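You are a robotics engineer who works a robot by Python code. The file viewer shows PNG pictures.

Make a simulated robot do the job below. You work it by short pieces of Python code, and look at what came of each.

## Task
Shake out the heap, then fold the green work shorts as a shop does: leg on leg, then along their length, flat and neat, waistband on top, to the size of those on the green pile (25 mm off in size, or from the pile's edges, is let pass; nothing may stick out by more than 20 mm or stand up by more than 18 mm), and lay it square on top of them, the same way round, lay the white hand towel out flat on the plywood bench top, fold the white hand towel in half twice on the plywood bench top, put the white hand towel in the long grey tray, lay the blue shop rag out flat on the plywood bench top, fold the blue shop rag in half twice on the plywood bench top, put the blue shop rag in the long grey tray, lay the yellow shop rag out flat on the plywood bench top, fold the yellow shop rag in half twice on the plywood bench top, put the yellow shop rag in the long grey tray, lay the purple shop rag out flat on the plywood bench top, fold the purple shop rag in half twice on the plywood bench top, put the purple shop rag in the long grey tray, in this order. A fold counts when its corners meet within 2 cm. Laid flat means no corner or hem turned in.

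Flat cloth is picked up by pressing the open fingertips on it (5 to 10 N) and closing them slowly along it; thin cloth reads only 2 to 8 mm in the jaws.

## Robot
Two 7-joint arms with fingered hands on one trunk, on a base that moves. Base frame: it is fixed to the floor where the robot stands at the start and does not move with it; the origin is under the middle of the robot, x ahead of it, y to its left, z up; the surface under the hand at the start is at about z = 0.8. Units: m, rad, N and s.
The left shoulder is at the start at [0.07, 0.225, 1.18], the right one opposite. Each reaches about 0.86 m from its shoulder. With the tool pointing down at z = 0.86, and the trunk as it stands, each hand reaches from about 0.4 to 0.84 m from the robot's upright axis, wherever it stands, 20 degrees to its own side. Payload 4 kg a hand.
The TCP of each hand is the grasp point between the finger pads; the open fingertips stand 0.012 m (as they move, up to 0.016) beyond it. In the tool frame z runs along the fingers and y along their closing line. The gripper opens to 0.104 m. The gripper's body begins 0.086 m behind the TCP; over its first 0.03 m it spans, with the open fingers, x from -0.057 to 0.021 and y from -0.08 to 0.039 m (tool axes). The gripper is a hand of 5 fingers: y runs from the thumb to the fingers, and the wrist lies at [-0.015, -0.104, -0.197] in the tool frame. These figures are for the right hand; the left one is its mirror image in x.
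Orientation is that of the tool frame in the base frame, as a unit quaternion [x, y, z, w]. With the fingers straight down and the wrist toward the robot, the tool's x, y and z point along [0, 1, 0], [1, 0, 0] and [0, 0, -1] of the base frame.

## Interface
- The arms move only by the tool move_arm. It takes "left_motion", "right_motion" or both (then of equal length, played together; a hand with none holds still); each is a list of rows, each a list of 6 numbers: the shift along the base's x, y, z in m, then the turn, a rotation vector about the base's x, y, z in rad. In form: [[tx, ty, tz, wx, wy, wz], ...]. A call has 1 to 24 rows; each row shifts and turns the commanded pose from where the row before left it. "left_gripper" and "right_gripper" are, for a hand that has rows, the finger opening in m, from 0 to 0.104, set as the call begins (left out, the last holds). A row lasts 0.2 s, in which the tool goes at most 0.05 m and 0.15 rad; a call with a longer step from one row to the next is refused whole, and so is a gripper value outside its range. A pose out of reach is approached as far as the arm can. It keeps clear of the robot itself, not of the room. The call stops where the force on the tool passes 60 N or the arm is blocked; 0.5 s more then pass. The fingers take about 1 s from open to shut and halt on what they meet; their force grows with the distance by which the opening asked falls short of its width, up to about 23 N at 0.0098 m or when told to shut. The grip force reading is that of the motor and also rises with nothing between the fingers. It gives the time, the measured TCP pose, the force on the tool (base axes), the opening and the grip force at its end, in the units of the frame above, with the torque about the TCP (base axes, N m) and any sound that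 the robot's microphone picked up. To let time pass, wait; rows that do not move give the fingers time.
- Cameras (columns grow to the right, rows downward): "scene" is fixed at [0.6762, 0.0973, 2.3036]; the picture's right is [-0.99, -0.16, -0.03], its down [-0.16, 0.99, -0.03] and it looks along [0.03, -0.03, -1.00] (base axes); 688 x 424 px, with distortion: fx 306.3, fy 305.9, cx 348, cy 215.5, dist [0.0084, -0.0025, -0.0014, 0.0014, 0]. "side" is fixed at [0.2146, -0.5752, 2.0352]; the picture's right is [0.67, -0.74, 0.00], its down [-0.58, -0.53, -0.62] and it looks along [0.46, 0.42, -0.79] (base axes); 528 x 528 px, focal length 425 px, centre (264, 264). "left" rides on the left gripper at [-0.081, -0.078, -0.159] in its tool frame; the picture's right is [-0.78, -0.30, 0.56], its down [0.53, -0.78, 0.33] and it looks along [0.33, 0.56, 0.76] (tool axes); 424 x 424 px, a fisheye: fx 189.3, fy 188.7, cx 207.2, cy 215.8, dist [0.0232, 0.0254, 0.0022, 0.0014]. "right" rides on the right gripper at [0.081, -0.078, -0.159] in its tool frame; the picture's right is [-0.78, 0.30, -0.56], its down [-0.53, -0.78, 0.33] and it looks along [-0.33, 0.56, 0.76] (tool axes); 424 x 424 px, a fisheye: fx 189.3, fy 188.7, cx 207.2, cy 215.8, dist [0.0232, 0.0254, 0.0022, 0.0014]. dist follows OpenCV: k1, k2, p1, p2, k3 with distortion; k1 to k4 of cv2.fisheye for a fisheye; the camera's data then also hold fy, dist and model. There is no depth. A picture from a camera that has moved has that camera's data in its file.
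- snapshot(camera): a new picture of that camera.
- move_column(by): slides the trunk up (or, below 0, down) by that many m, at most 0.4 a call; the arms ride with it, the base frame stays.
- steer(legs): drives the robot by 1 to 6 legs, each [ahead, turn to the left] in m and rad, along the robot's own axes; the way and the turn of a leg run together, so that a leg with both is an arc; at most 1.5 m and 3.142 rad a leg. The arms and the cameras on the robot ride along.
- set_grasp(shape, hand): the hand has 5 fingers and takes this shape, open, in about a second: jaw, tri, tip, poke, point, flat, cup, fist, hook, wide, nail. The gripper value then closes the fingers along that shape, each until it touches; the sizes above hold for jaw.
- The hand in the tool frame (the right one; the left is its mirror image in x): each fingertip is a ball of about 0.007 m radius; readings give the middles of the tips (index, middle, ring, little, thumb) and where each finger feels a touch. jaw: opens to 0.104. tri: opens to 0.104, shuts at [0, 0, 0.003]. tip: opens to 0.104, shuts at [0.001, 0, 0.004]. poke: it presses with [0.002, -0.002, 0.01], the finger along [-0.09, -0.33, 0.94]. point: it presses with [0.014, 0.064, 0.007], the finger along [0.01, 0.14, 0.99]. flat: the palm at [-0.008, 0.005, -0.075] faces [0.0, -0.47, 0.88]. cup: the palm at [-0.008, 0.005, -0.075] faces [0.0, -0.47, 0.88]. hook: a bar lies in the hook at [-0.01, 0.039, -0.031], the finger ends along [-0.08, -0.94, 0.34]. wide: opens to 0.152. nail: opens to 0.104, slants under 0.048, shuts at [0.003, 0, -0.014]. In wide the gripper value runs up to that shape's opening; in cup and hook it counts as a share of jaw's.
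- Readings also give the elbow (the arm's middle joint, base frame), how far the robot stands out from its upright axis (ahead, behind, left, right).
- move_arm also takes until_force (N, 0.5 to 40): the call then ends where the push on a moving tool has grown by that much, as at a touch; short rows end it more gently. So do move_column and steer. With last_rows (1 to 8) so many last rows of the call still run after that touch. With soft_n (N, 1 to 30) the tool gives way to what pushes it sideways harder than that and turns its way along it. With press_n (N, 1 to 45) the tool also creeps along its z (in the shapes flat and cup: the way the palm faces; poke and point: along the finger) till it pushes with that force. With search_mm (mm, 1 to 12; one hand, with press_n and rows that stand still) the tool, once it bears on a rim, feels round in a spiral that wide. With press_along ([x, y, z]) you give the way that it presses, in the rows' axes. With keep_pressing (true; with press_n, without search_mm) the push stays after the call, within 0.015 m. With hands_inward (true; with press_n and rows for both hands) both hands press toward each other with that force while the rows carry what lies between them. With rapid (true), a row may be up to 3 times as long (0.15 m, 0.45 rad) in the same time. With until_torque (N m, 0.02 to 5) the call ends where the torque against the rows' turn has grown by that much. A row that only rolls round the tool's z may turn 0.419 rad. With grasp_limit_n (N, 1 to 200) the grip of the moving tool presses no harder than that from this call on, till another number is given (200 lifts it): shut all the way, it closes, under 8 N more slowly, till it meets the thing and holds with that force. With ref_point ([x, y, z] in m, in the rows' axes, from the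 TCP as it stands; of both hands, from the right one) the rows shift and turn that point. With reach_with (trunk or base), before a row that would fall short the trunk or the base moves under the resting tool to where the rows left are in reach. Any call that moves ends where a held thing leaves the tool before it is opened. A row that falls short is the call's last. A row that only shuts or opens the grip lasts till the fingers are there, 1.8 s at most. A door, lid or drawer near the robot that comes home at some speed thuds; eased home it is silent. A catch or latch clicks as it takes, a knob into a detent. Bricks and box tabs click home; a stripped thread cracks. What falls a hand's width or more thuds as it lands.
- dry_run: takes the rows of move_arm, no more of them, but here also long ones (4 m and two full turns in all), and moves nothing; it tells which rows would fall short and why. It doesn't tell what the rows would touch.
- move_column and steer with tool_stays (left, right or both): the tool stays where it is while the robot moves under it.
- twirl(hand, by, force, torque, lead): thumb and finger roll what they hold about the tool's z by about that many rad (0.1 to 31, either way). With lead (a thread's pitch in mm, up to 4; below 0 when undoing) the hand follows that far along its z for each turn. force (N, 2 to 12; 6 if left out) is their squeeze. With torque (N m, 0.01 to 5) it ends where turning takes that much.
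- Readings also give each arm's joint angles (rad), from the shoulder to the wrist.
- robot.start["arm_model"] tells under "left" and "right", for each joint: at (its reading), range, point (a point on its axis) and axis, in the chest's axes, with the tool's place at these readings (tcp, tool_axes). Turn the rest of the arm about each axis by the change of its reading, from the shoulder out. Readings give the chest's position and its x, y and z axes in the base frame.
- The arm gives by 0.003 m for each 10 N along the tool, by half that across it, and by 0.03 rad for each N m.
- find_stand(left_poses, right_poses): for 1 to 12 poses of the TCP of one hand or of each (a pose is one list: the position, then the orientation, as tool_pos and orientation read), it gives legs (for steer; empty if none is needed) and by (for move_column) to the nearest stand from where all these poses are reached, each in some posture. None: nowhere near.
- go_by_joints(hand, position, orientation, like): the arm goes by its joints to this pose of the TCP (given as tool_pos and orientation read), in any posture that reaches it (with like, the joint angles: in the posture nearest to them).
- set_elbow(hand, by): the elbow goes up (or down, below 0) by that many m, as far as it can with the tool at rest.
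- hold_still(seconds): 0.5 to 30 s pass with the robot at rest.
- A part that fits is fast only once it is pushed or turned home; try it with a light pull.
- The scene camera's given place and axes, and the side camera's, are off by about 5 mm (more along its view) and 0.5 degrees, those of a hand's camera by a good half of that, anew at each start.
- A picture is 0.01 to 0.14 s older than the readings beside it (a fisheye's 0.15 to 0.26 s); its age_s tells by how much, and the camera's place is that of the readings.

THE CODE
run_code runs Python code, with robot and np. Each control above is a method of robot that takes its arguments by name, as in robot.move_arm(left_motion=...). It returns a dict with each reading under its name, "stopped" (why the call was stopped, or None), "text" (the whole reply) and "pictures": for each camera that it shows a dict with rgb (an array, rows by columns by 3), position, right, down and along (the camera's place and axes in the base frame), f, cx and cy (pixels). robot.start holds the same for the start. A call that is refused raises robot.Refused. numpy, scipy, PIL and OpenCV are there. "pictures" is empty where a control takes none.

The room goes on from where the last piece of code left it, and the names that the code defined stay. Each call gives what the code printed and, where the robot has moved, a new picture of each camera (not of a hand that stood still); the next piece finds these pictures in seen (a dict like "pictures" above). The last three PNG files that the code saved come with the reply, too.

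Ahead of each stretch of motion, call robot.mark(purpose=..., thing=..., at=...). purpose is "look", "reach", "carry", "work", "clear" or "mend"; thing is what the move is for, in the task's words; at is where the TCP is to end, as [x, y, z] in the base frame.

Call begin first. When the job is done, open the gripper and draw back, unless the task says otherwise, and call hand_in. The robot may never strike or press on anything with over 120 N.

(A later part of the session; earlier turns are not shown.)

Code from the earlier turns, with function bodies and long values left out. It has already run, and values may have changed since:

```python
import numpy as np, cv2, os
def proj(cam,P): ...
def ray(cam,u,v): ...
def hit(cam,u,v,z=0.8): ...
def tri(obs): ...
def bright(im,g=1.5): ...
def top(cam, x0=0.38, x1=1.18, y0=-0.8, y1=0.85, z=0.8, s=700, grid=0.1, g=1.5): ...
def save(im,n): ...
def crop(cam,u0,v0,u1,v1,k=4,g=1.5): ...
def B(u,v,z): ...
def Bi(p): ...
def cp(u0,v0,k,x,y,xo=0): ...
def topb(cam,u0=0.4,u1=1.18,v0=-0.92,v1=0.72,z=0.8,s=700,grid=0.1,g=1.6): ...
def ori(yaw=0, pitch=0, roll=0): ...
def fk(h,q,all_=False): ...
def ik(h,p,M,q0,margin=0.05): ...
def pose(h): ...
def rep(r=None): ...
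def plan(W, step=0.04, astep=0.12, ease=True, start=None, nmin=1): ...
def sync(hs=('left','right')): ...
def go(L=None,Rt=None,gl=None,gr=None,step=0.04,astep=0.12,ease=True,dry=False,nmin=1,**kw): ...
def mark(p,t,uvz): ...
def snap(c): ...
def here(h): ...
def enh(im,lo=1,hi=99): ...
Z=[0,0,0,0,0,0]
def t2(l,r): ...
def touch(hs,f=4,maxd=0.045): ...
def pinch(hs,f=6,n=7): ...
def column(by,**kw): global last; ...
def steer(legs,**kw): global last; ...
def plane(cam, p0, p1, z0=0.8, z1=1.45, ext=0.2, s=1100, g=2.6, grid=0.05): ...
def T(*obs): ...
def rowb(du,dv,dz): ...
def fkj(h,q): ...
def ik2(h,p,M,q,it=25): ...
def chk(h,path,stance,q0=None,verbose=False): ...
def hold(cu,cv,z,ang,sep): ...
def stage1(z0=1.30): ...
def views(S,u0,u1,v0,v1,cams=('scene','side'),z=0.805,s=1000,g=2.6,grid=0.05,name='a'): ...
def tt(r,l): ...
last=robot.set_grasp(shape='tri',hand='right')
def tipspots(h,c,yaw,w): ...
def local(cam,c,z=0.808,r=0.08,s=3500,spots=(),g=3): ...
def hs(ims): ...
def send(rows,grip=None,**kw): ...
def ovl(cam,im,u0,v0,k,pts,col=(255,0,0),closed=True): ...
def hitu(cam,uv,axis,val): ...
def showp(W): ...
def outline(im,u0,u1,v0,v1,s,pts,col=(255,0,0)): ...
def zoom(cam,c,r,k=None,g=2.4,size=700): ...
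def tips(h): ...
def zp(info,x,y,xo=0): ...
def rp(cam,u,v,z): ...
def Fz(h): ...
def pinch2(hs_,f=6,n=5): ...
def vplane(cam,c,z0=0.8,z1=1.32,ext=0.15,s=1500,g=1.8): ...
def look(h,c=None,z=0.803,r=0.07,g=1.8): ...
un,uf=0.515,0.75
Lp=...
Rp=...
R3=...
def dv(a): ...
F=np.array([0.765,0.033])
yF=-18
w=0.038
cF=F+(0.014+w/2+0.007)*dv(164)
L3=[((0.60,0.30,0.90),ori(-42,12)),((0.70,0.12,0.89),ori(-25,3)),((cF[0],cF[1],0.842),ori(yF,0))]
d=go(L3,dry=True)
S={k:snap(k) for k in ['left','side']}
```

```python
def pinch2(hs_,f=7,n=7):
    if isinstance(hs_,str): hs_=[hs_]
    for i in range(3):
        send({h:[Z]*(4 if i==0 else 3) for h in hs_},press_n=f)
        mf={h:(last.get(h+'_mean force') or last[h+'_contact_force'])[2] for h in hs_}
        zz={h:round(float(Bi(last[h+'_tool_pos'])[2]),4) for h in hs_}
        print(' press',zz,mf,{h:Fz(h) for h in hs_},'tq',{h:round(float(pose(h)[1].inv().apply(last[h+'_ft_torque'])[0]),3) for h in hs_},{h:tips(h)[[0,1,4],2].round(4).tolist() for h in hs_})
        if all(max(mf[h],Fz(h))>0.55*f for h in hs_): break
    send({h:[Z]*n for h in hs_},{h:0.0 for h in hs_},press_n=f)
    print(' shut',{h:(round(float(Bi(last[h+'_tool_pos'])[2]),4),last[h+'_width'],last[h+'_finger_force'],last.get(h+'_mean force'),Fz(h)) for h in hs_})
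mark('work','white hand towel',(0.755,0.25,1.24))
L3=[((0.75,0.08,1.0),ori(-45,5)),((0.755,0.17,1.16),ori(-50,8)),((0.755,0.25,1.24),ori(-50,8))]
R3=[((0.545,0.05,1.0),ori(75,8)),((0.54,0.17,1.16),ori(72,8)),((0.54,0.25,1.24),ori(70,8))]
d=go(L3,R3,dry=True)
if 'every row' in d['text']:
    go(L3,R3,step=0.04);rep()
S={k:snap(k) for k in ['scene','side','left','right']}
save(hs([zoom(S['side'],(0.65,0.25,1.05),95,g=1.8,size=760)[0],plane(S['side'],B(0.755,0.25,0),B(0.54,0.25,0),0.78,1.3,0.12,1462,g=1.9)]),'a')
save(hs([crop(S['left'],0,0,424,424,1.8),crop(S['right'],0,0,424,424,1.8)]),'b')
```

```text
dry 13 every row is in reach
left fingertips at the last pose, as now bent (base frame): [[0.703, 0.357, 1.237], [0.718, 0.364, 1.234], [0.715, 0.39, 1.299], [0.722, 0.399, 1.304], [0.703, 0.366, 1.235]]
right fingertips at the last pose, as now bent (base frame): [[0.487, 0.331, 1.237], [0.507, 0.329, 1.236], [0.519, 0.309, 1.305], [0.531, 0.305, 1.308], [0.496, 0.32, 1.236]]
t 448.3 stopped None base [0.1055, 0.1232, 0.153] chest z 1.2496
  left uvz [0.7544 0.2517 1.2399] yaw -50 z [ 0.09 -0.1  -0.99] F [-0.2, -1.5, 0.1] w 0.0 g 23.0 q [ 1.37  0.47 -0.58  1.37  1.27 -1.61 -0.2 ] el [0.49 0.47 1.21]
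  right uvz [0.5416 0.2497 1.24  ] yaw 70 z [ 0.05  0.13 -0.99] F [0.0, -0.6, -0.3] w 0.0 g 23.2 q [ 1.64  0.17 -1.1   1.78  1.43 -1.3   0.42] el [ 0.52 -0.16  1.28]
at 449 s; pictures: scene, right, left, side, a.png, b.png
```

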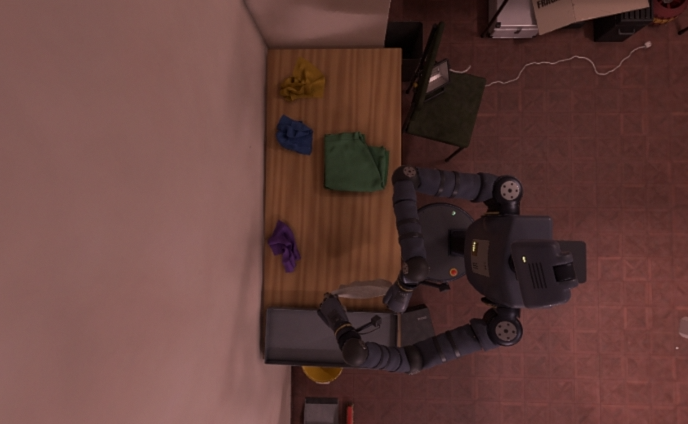

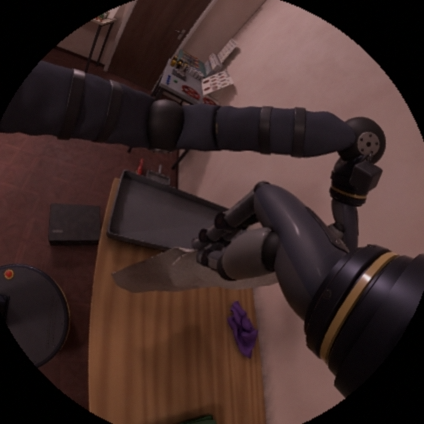

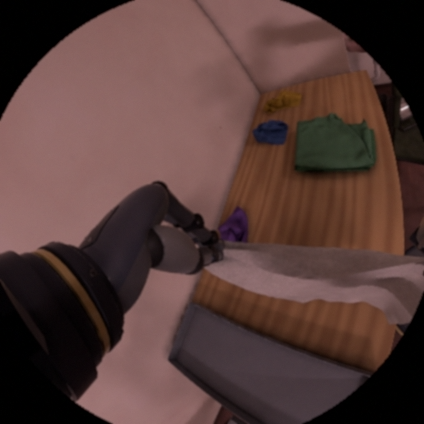

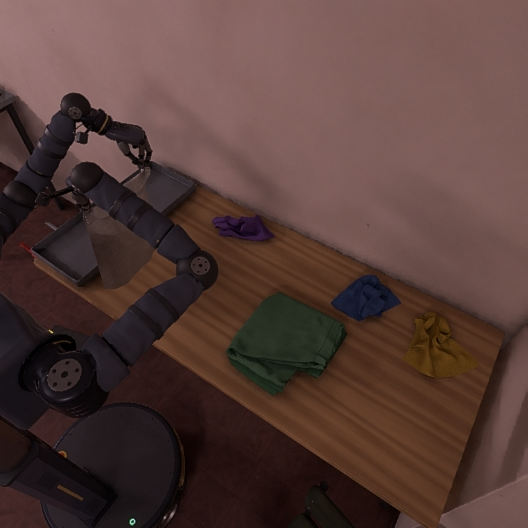

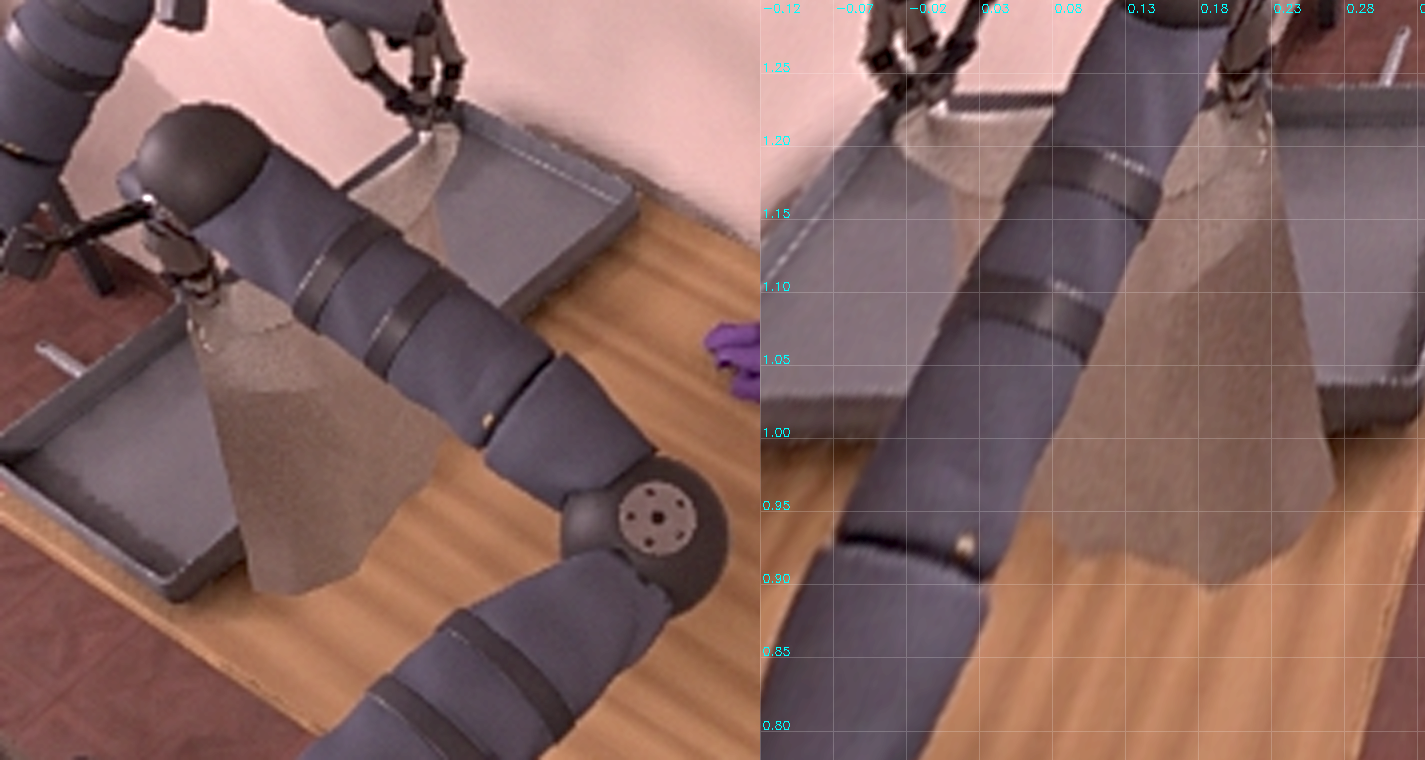

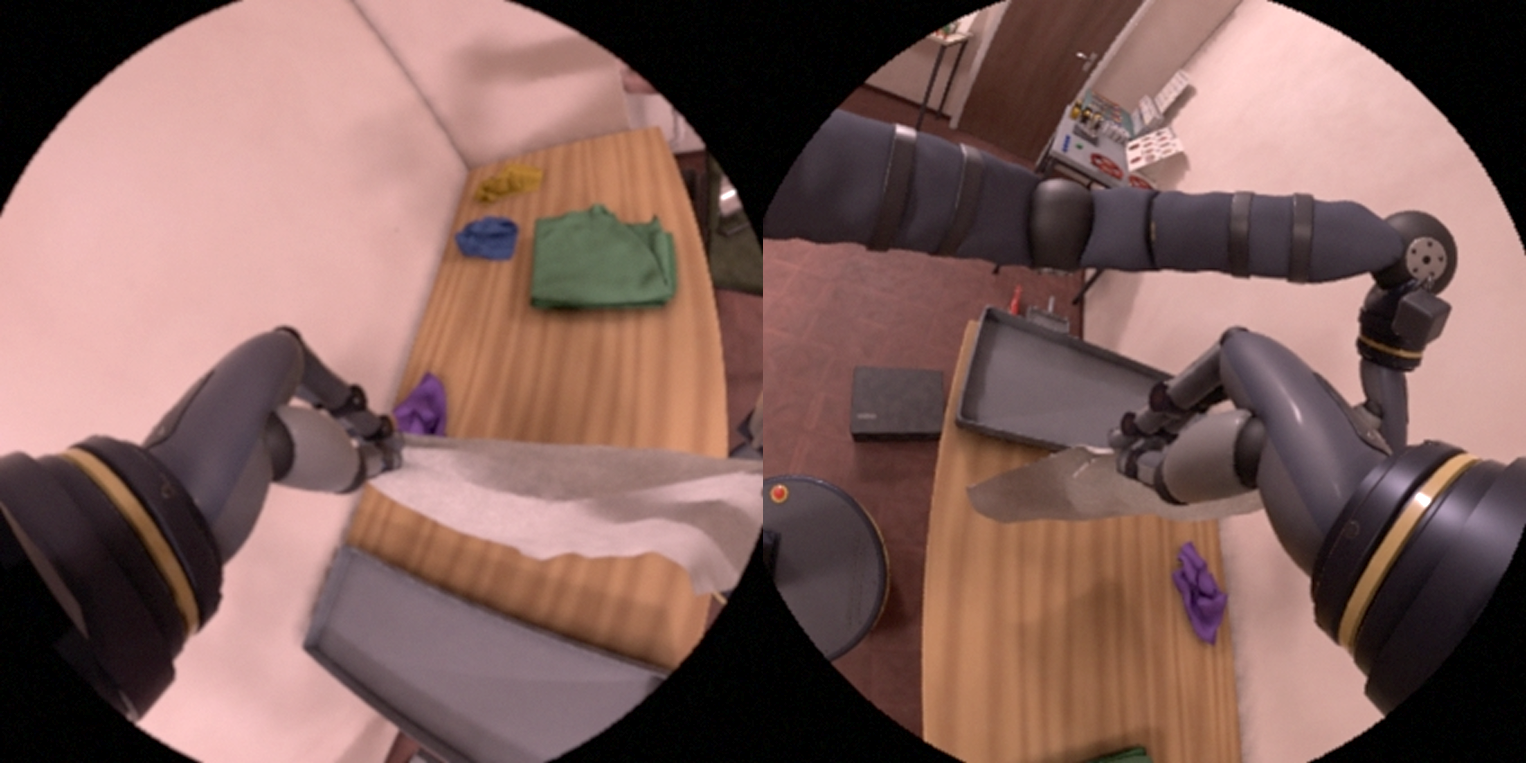

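```python
mark('work','white hand towel',(0.755,-0.03,0.822))
column(-0.06);steer([[0.03,0]]);rep()
uL,uR=0.755,0.538
path=[(0.35,1.16),(0.27,1.085),(0.165,1.0),(0.065,0.915),(-0.035,0.86)]
L3=[((uL,v,z),ori(-50,p)) for (v,z),p in zip(path,[8,3,-3,-9,-14])]
R3=[((uR,v,z),ori(y,p)) for (v,z),p,y in zip(path,[8,12,18,24,30],[70,72,76,80,84])]
d=go(L3,R3,dry=True)
if 'every row' in d['text']:
    go(L3,R3,step=0.03);rep()
S={k:snap(k) for k in ['scene','side','left','right']}
def tv(S,cams=('scene','side','left'),u0=0.46,u1=0.92,v0=-0.14,v1=0.40,s=1100,z=0.803,g=1.8,name='a'):
    save(np.hstack([topb(S[k],u0,u1,v0,v1,z=z,s=s,g=g,grid=0.05) for k in cams]),name)
tv(S)
save(hs([crop(S['left'],0,0,424,424,1.8),crop(S['right'],0,0,424,424,1.8)]),'b')
```

```text
base uv [0.149 0.107] heading 0.3 None
t 451.4 stopped None base [0.1318, 0.1282, 0.155] chest z 1.1914
  left uvz [0.784  0.2504 1.1805] yaw -50 z [ 0.09 -0.1  -0.99] F [-0.5, -0.1, -0.2] w 0.0 g 23.2 q [ 1.36  0.47 -0.59  1.37  1.27 -1.6  -0.19] el [0.52 0.47 1.15]
  right uvz [0.5705 0.2509 1.1796] yaw 70 z [ 0.05  0.13 -0.99] F [1.0, -1.0, -0.6] w 0.0 g 23.2 q [ 1.64  0.18 -1.11  1.79  1.43 -1.29  0.42] el [ 0.55 -0.16  1.23]
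dry 16 every row is in reach
left fingertips at the last pose, as now bent (base frame): [[0.745, 0.076, 0.858], [0.76, 0.084, 0.853], [0.779, 0.09, 0.924], [0.786, 0.1, 0.929], [0.745, 0.085, 0.858]]
right fingertips at the last pose, as now bent (base frame): [[0.526, 0.047, 0.857], [0.546, 0.05, 0.858], [0.564, 0.009, 0.915], [0.576, 0.007, 0.918], [0.538, 0.039, 0.853]]
t 456.2 stopped None base [0.1317, 0.1282, 0.155] chest z 1.1911
  left uvz [ 0.7575 -0.0341  0.8594] yaw -50 z [-0.16  0.19 -0.97] F [0.7, -0.4, -0.5] w 0.0 g 23.3 q [ 1.22 -0.21 -1.25  0.72  1.05 -1.16  0.01] el [0.52 0.24 1.09]
  right uvz [ 0.5382 -0.0356  0.8596] yaw 84 z [ 0.05  0.5  -0.86] F [0.8, -0.4, 0.4] w 0.0 g 23.6 q [ 0.63  1.19 -1.16  1.95  2.4  -0.65 -1.57] el [ 0.31 -0.42  1.08]
at 456 s; pictures: scene, right, left, side, a.png, b.png
```

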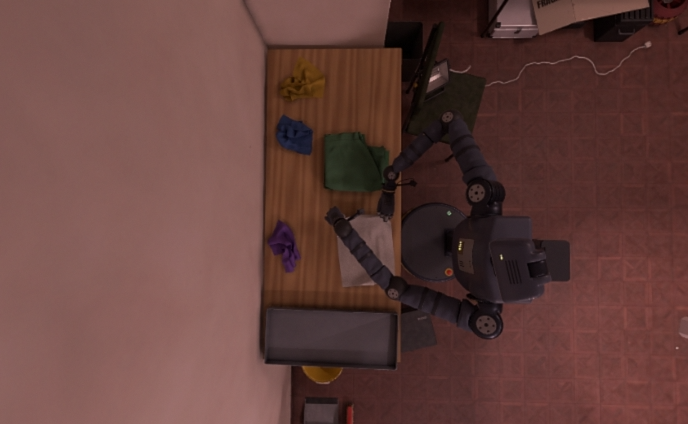

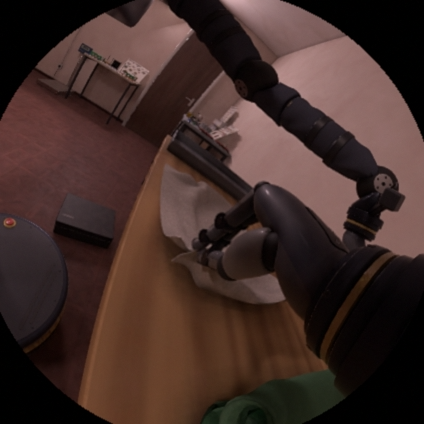

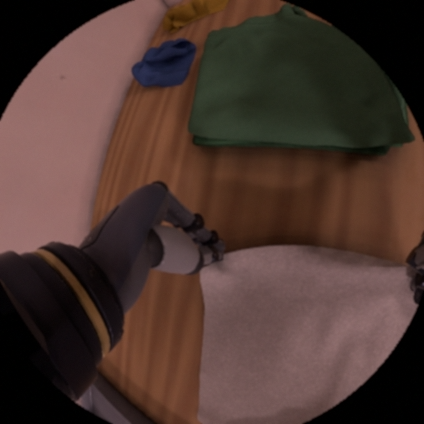

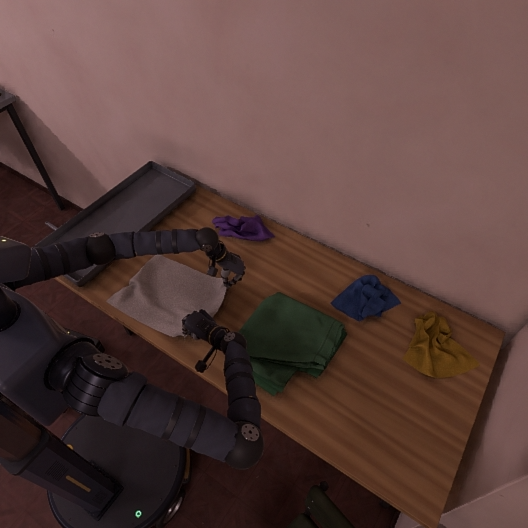

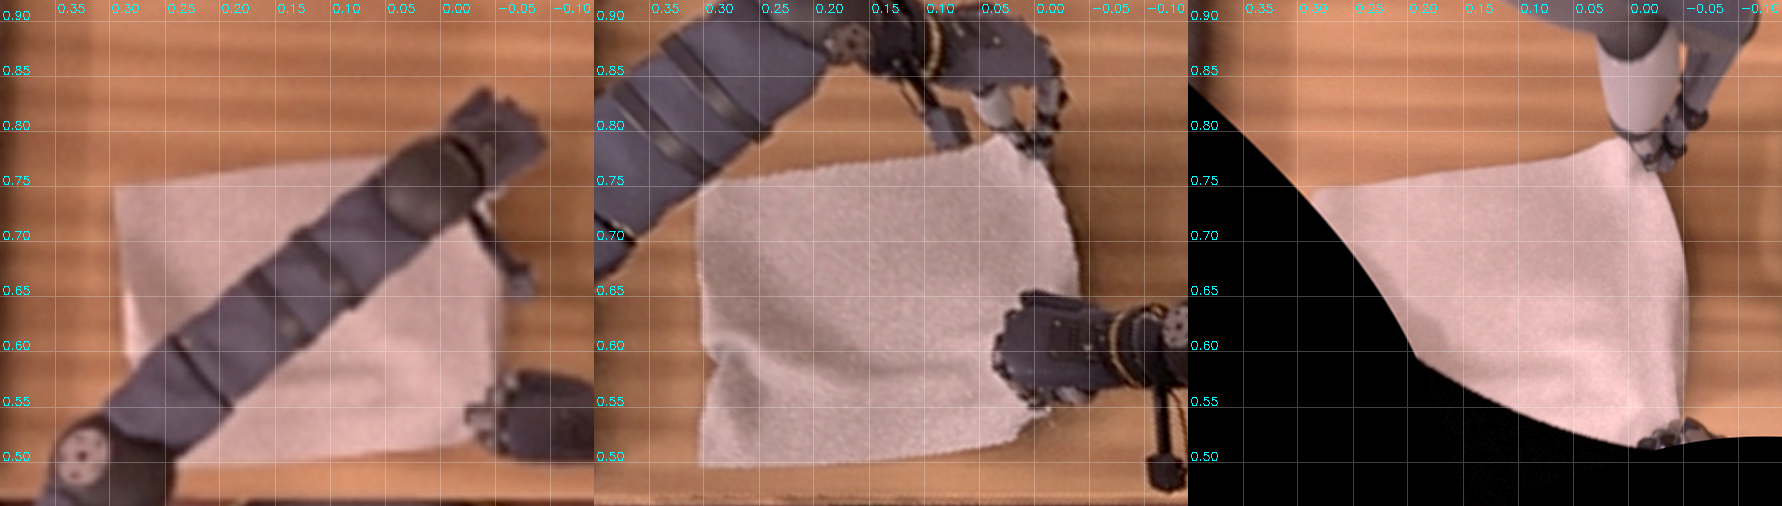

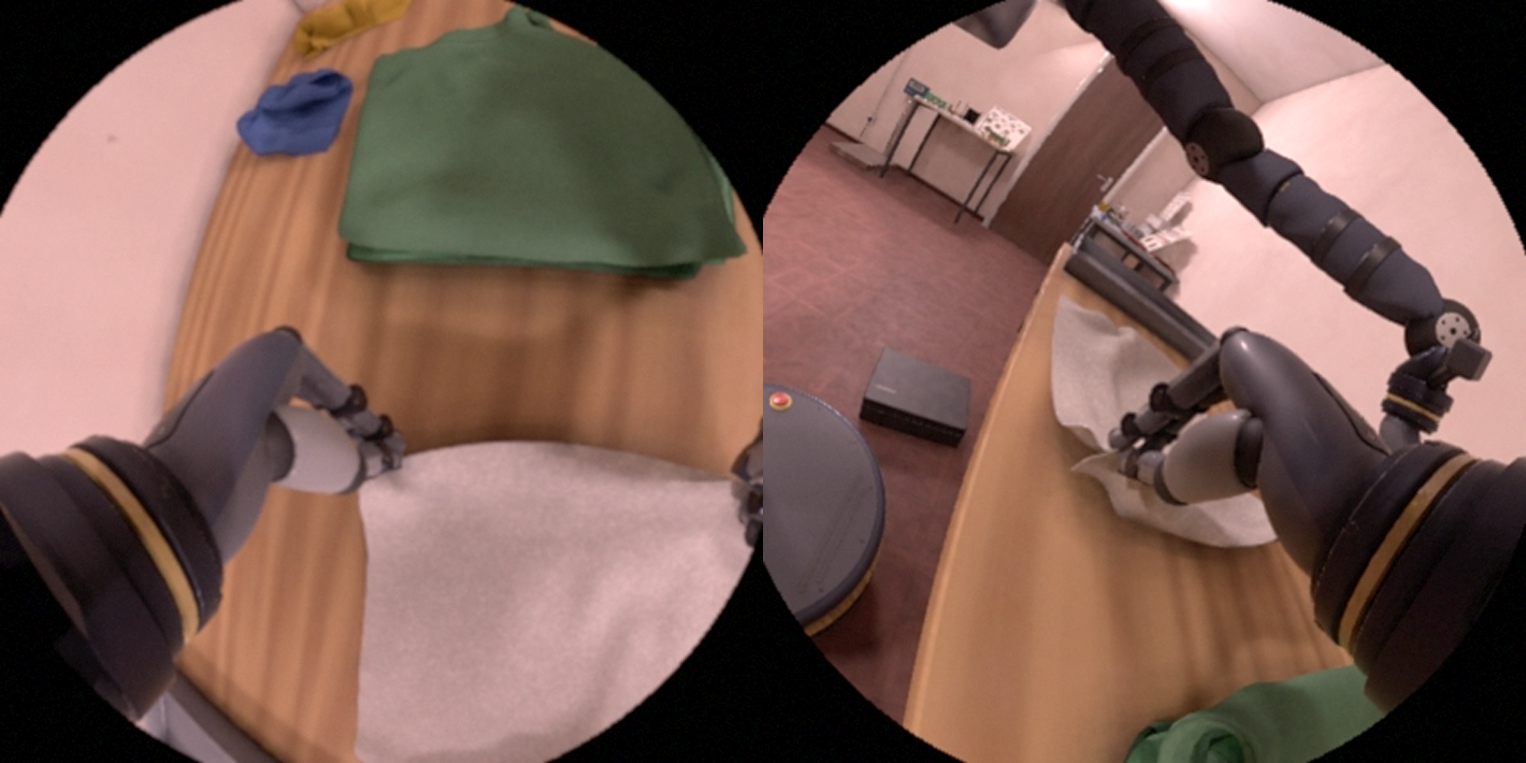

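```python
L3=[((uL,-0.022,0.835),ori(-50,-16)),((uL,-0.026,0.821),ori(-50,-17)),((uL+0.002,-0.05,0.82),ori(-50,-17))]
R3=[((uR,-0.022,0.835),ori(84,30)),((uR,-0.026,0.822),ori(84,30)),((uR-0.002,-0.05,0.821),ori(84,30))]
d=go(L3,R3,step=0.012,dry=True)
if 'every row' in d['text']:
    go(L3,R3,step=0.012);rep()
    mark('clear','white hand towel',(0.75,-0.06,0.88))
    send({'left':[rowb(0,0,0.003)]*2,'right':[rowb(0,0,0.004)]*2},{'left':0.038,'right':0.038})
    go([((uL,-0.06,0.885),ori(-48,0))],[((uR,-0.065,0.885),ori(65,5))],step=0.025);rep()
S={k:snap(k) for k in ['scene','side','left','right']}
tv(S)
save(hs([crop(S['left'],0,0,424,424,1.8),crop(S['right'],0,0,424,424,1.8)]),'b')
```

```text
dry 7 left hand would fall short: row 7 (row 7: the arm would meet the robot's body; short by 0.007 m and 0.0 rad; the last pose is in reach with the trunk moved by -0.05 m; with reach_with the robot looks for a place from which the rows are in reach)
left fingertips at the last pose, as now bent (base frame): [[0.747, 0.059, 0.819], [0.762, 0.068, 0.814], [0.783, 0.071, 0.884], [0.791, 0.081, 0.888], [0.747, 0.069, 0.818]]
right fingertips at the last pose, as now bent (base frame): [[0.527, 0.031, 0.818], [0.547, 0.034, 0.818], [0.565, -0.006, 0.876], [0.577, -0.009, 0.878], [0.538, 0.024, 0.814]]
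at 459 s; pictures: scene, side, a.png, b.png
```

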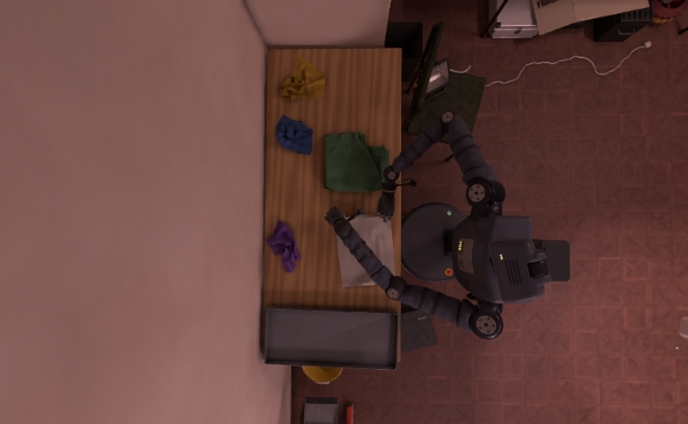

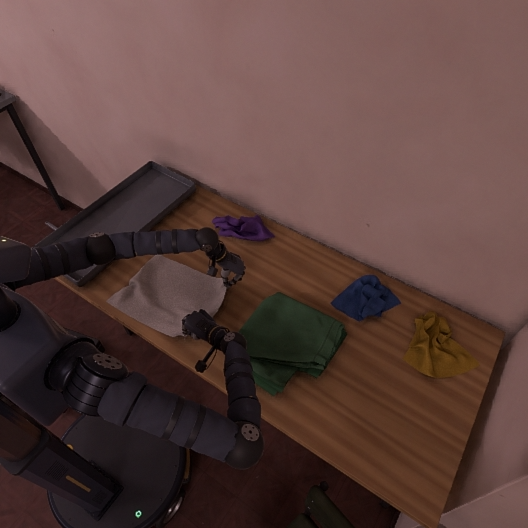

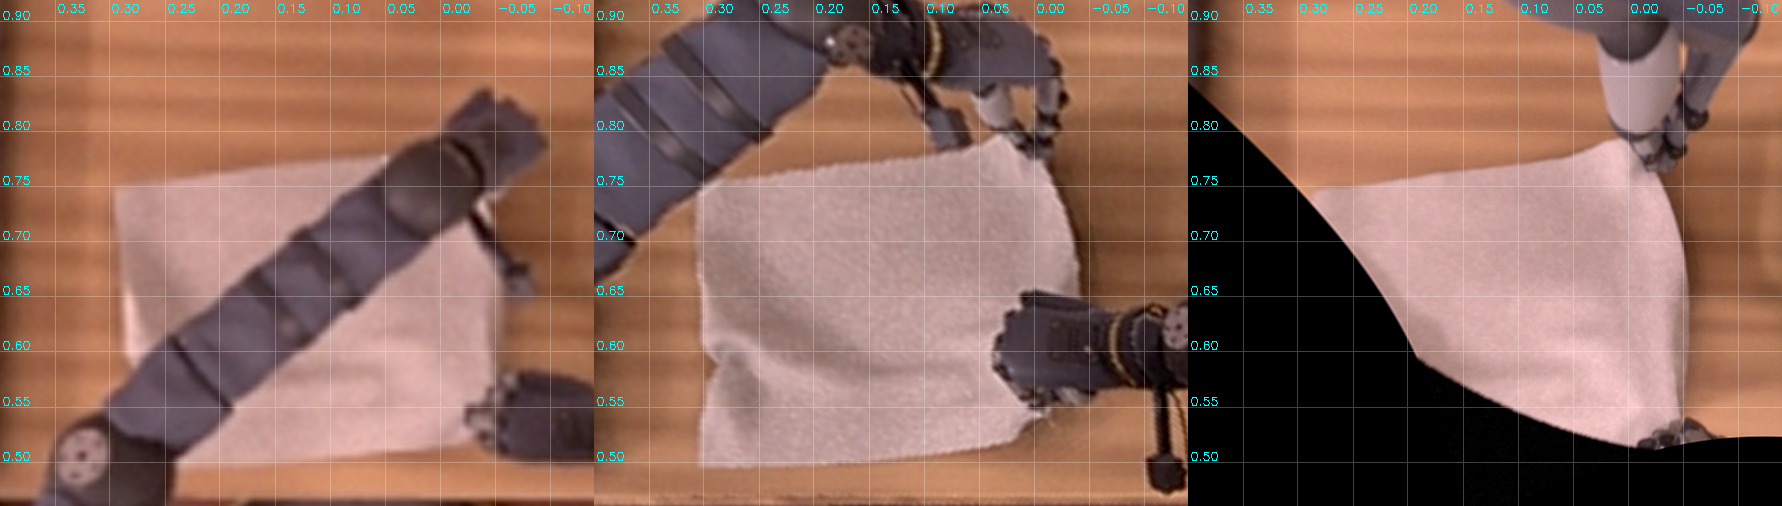

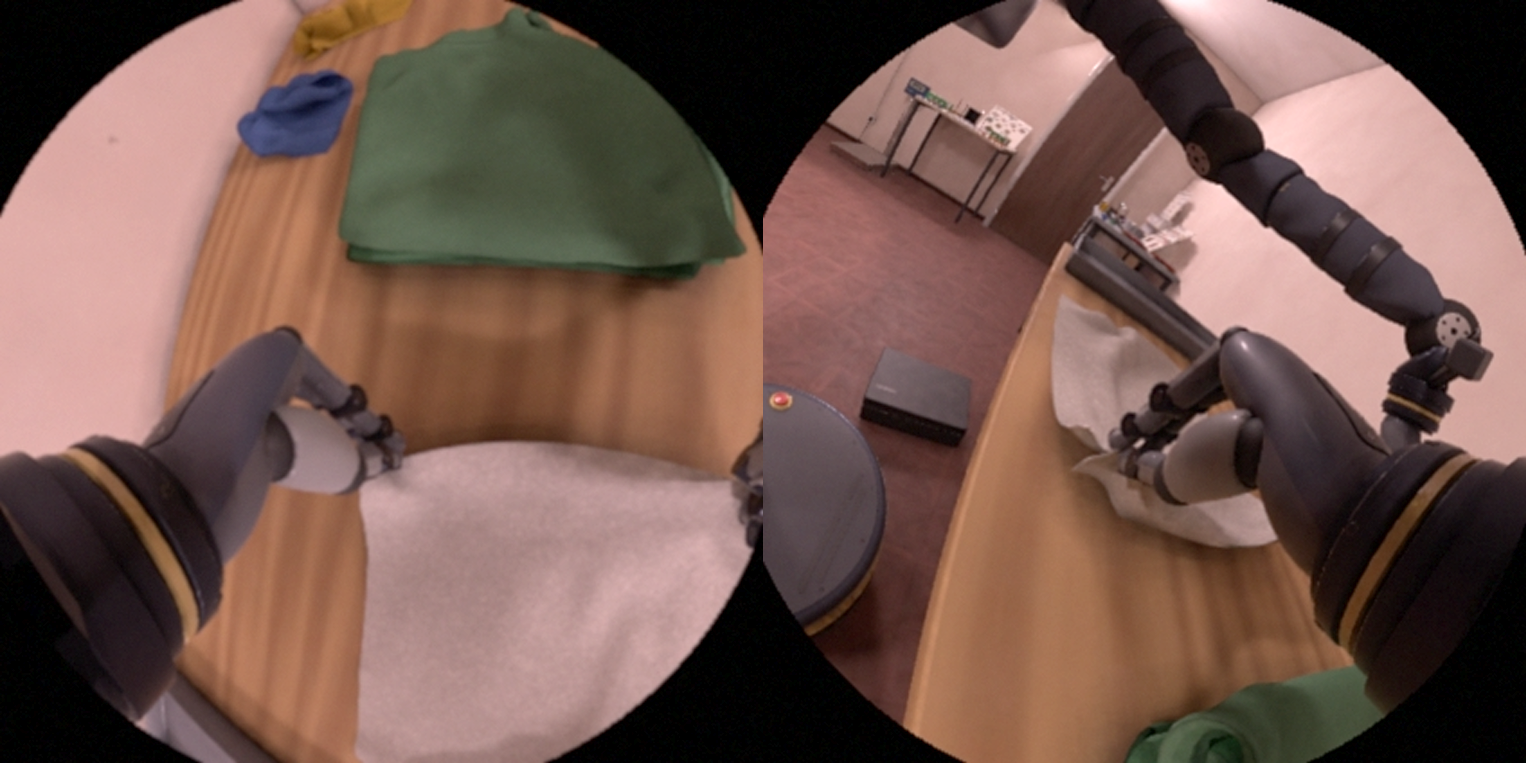

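```python
L3=[((uL,-0.022,0.835),ori(-50,-10)),((uL,-0.026,0.821),ori(-50,-6)),((uL+0.002,-0.048,0.82),ori(-50,-3))]
R3=[((uR,-0.022,0.835),ori(84,28)),((uR,-0.026,0.822),ori(84,26)),((uR-0.002,-0.048,0.821),ori(84,24))]
d=go(L3,R3,step=0.012,dry=True)
if 'every row' in d['text']:
    go(L3,R3,step=0.012);rep()
    mark('clear','white hand towel',(0.75,-0.06,0.88))
    send({'left':[rowb(0,0,0.003)]*2,'right':[rowb(0,0,0.004)]*2},{'left':0.038,'right':0.038})
    go([((uL,-0.055,0.885),ori(-48,3))],[((uR,-0.06,0.885),ori(65,5))],step=0.025);rep()
S={k:snap(k) for k in ['scene','side','left','right']}
tv(S)
save(hs([crop(S['left'],0,0,424,424,1.8),crop(S['right'],0,0,424,424,1.8)]),'b')
```

```text
dry 7 every row is in reach
left fingertips at the last pose, as now bent (base frame): [[0.747, 0.061, 0.818], [0.762, 0.069, 0.815], [0.771, 0.084, 0.886], [0.778, 0.094, 0.89], [0.747, 0.07, 0.816]]
right fingertips at the last pose, as now bent (base frame): [[0.527, 0.032, 0.818], [0.546, 0.036, 0.818], [0.564, 0.001, 0.879], [0.576, -0.001, 0.882], [0.538, 0.025, 0.814]]
t 463.7 stopped None base [0.1317, 0.1282, 0.155] chest z 1.1909
  left uvz [ 0.7558 -0.0479  0.8197] yaw -50 z [-0.03  0.04 -1.  ] F [-0.3, 0.0, -0.2] w 0.0 g 22.9 q [ 1.19 -0.09 -1.48  0.9   1.1  -0.84  0.16] el [0.53 0.28 1.07]
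  right uvz [ 0.5354 -0.0493  0.8217] yaw 84 z [ 0.05  0.41 -0.91] F [1.6, 0.3, 1.7] w 0.0 g 23.1 q [ 0.65  1.17 -1.24  1.92  2.27 -0.62 -1.51] el [ 0.32 -0.42  1.08]
t 466.1 stopped None base [0.1317, 0.1282, 0.155] chest z 1.1913
  left uvz [ 0.7567 -0.0549  0.8829] yaw -48 z [ 0.04 -0.04 -1.  ] F [0.1, 0.5, -0.5] w 0.0373 g 0.1 q [ 1.25 -0.01 -1.44  1.12  1.   -0.88  0.35] el [0.54 0.31 1.09]
  right uvz [ 0.5385 -0.061   0.8849] yaw 65 z [ 0.04  0.08 -1.  ] F [-0.6, 0.3, -1.1] w 0.0388 g 0.1 q [ 1.05  1.27 -1.44  2.27  1.32 -0.66 -0.17] el [ 0.33 -0.43  1.14]
at 466 s; pictures: scene, right, left, side, a.png, b.png
```

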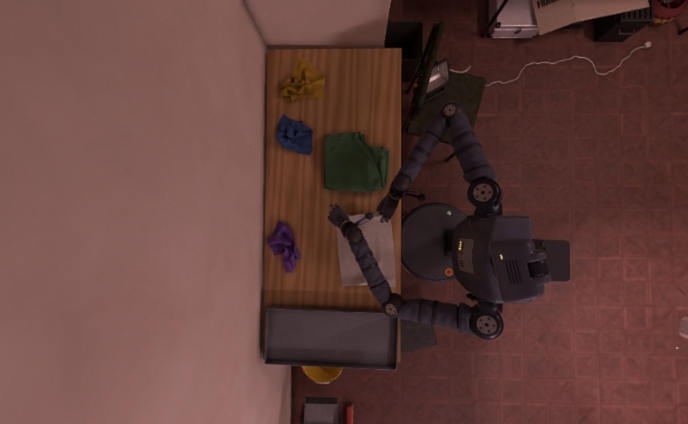

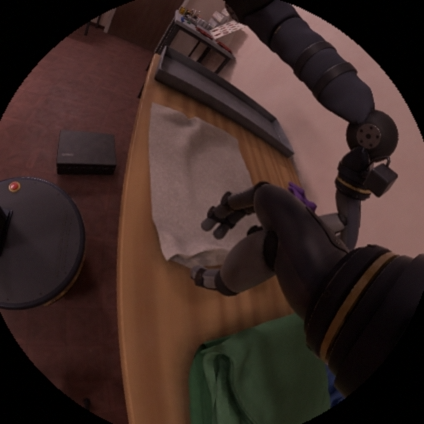

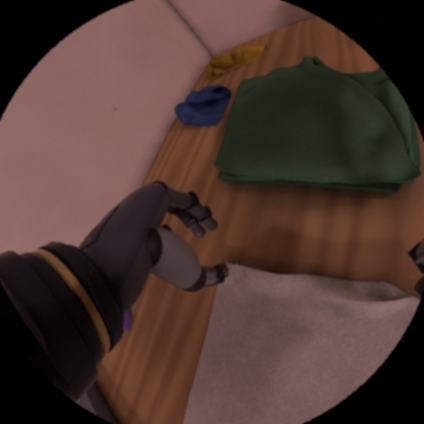

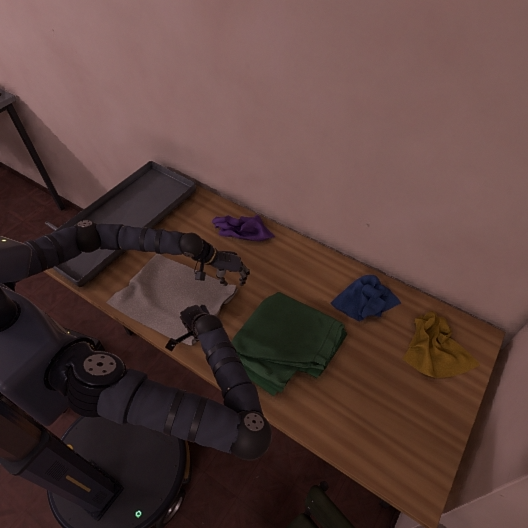

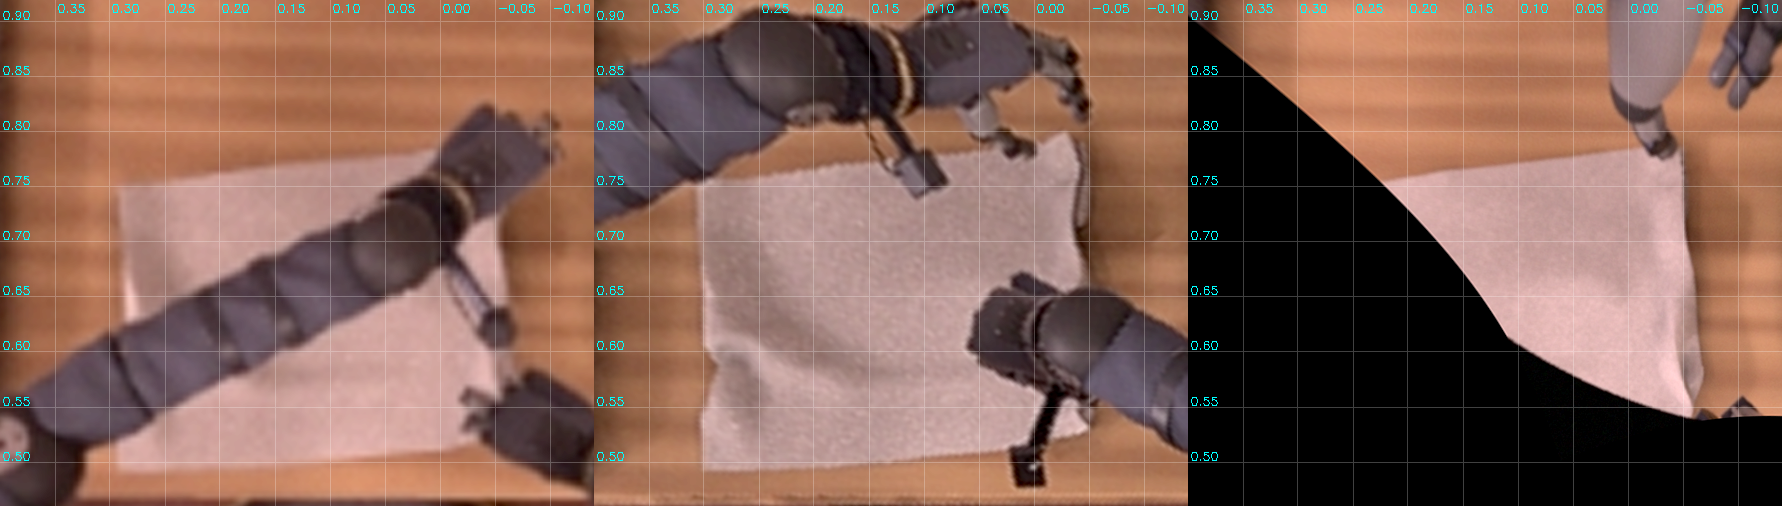

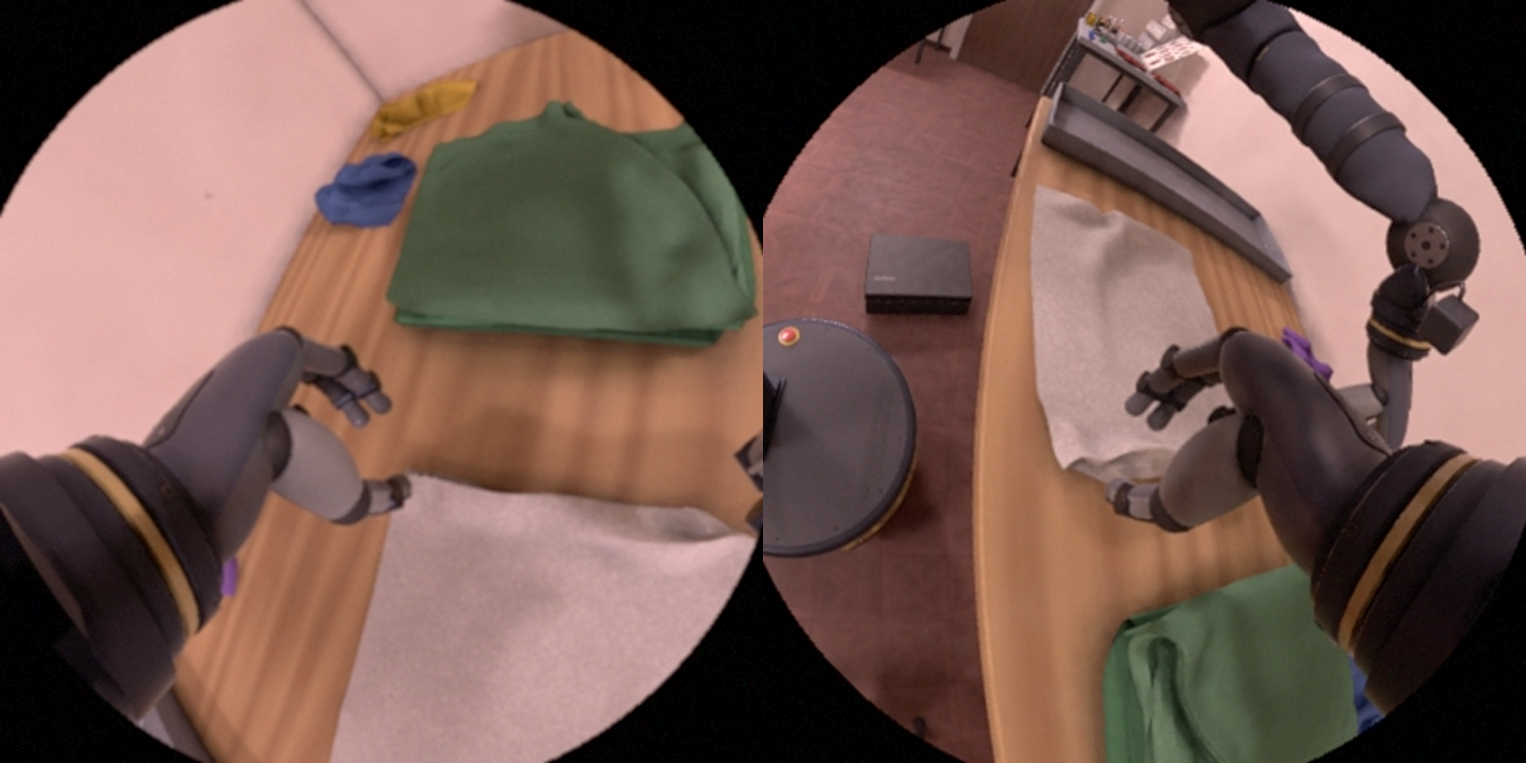

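```python
a,ia=zoom(S['side'],(0.66,-0.04,0.81),50,g=1.9,size=850);b,ib=zoom(S['right'],(0.57,-0.04,0.81),45,g=2.2,size=850)
save(hs([a,b]),'a')
save(np.hstack([topb(S[k],0.48,0.84,-0.10,0.06,z=0.805,s=2400,g=2,grid=0.02) for k in ['side','left','right']]),'b')
```

```text
at 466 s; pictures: a.png, b.png
```

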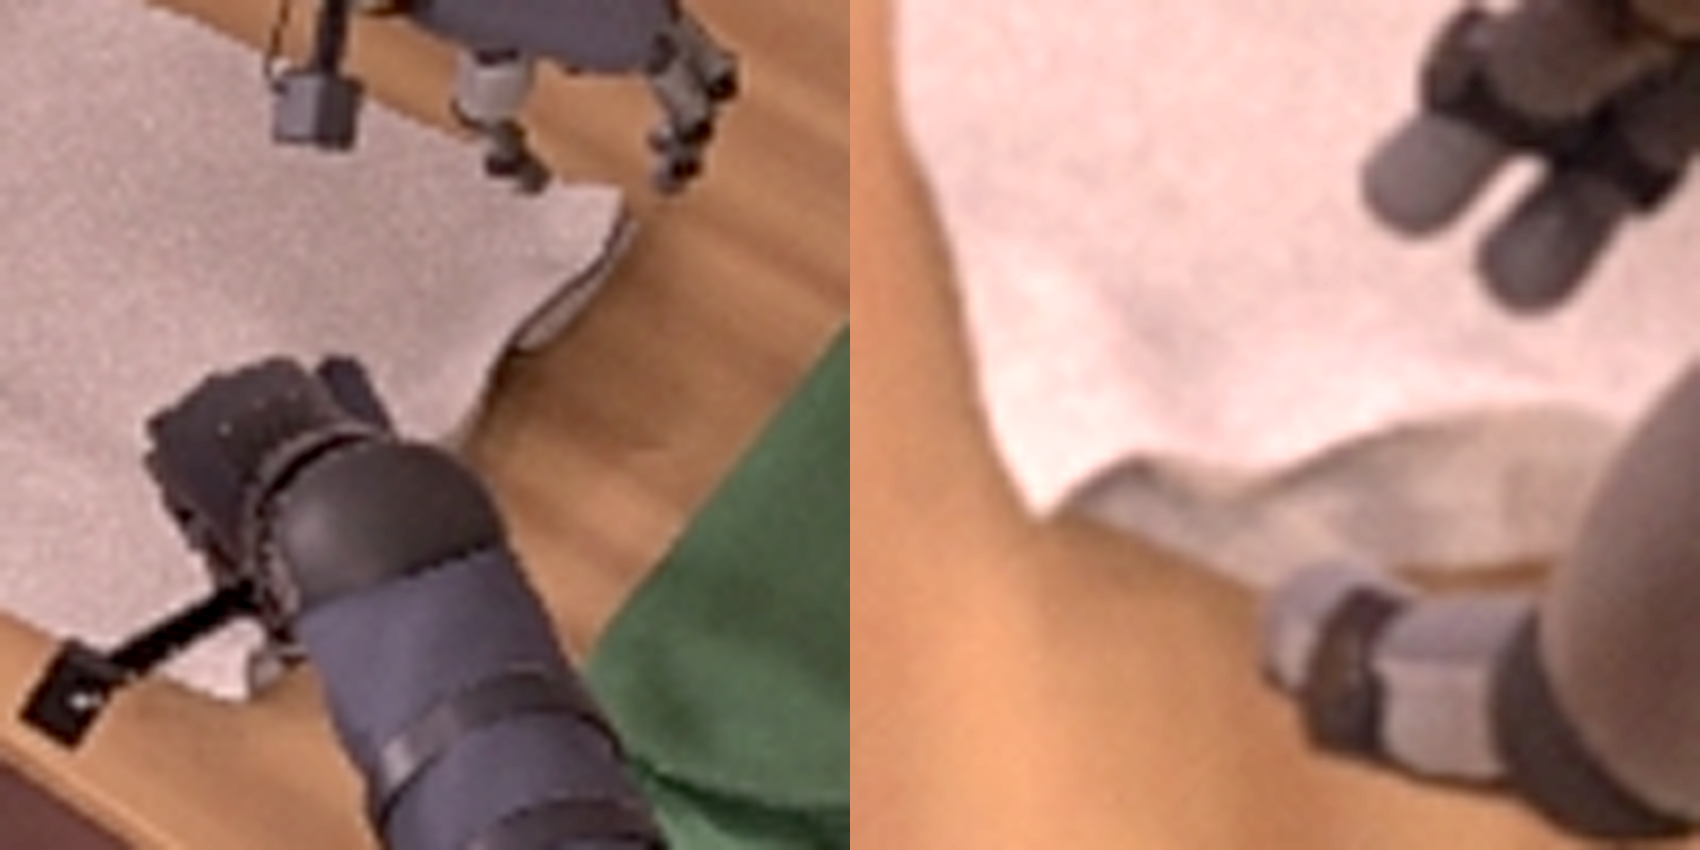

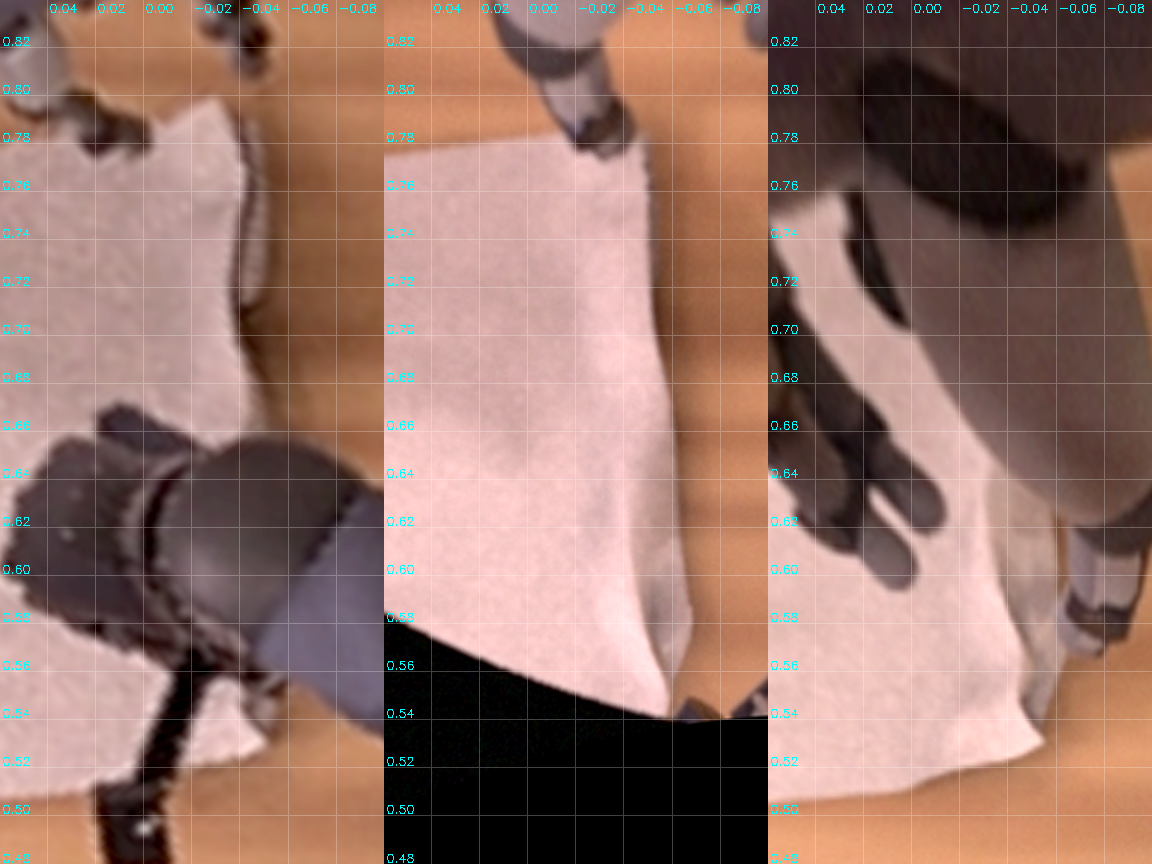

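```python
mark('work','white hand towel',(0.748,0.335,0.813))
L3=[((0.745,0.12,0.885),ori(-45,3)),((0.736,0.265,0.85),ori(-45,0)),((0.735,0.273,0.817),ori(-45,0))]
R3=[((0.525,0.12,0.885),ori(62,3)),((0.514,0.265,0.85),ori(62,0)),((0.513,0.273,0.817),ori(62,0))]
d=go(L3+[((0.75,0.335,0.812),None)],R3+[((0.508,0.335,0.812),None)],dry=True)
if 'every row' in d['text']:
    go(L3,R3,0.008,0.008,step=0.04)
    send({'left':[Z]*4,'right':[Z]*4},press_n=3);rep()
    send({'left':[rowb(0.0022,0.0087,0)]*7,'right':[rowb(-0.0008,0.0087,0)]*7},press_n=3);rep()
S={k:snap(k) for k in ['scene','side','left','right']}
tv(S,('scene','side'),s=1400)
save(hs([crop(S['left'],0,0,424,424,1.8),crop(S['right'],0,0,424,424,1.8)]),'b')
```

```text
dry 12 every row is in reach
left fingertips at the last pose, as now bent (base frame): [[0.706, 0.422, 0.81], [0.717, 0.436, 0.81], [0.7, 0.469, 0.869], [0.706, 0.478, 0.876], [0.669, 0.46, 0.811]]
right fingertips at the last pose, as now bent (base frame): [[0.453, 0.434, 0.808], [0.47, 0.428, 0.808], [0.474, 0.391, 0.867], [0.484, 0.387, 0.874], [0.444, 0.381, 0.809]]
t 469.9 stopped None base [0.1317, 0.1282, 0.155] chest z 1.1911
  left uvz [0.7348 0.2738 0.8152] yaw -45 z [ 0. -0. -1.] F [-0.4, 0.1, 1.3] w 0.0066 g 0.0 q [ 1.1   0.8  -1.45  1.55  1.27 -0.7  -0.03] el [0.44 0.55 1.08]
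  right uvz [0.514  0.2711 0.8125] yaw 62 z [ 0.  0. -1.] F [-0.2, 0.2, 2.6] w 0.0068 g 0.1 q [ 0.94  0.12 -1.56  1.81  0.56 -1.12  0.66] el [ 0.49 -0.14  1.  ]
t 471.8 stopped None base [0.1317, 0.1282, 0.155] chest z 1.1932
  left uvz [0.749  0.3346 0.8123] yaw -45 z [ 0.   -0.01 -1.  ] F [-1.7, -0.8, 1.7] w 0.0099 g 0.1 q [ 1.08  0.86 -1.4   1.44  1.47 -0.7  -0.31] el [0.43 0.57 1.09]
  right uvz [0.5079 0.3332 0.8117] yaw 62 z [ 0.  0. -1.] F [1.5, -0.1, 3.6] w 0.006 g 0.0 q [ 0.92 -0.07 -1.55  1.63  0.55 -1.13  0.66] el [ 0.48 -0.08  1.  ]
at 472 s; pictures: scene, right, left, side, a.png, b.png
```

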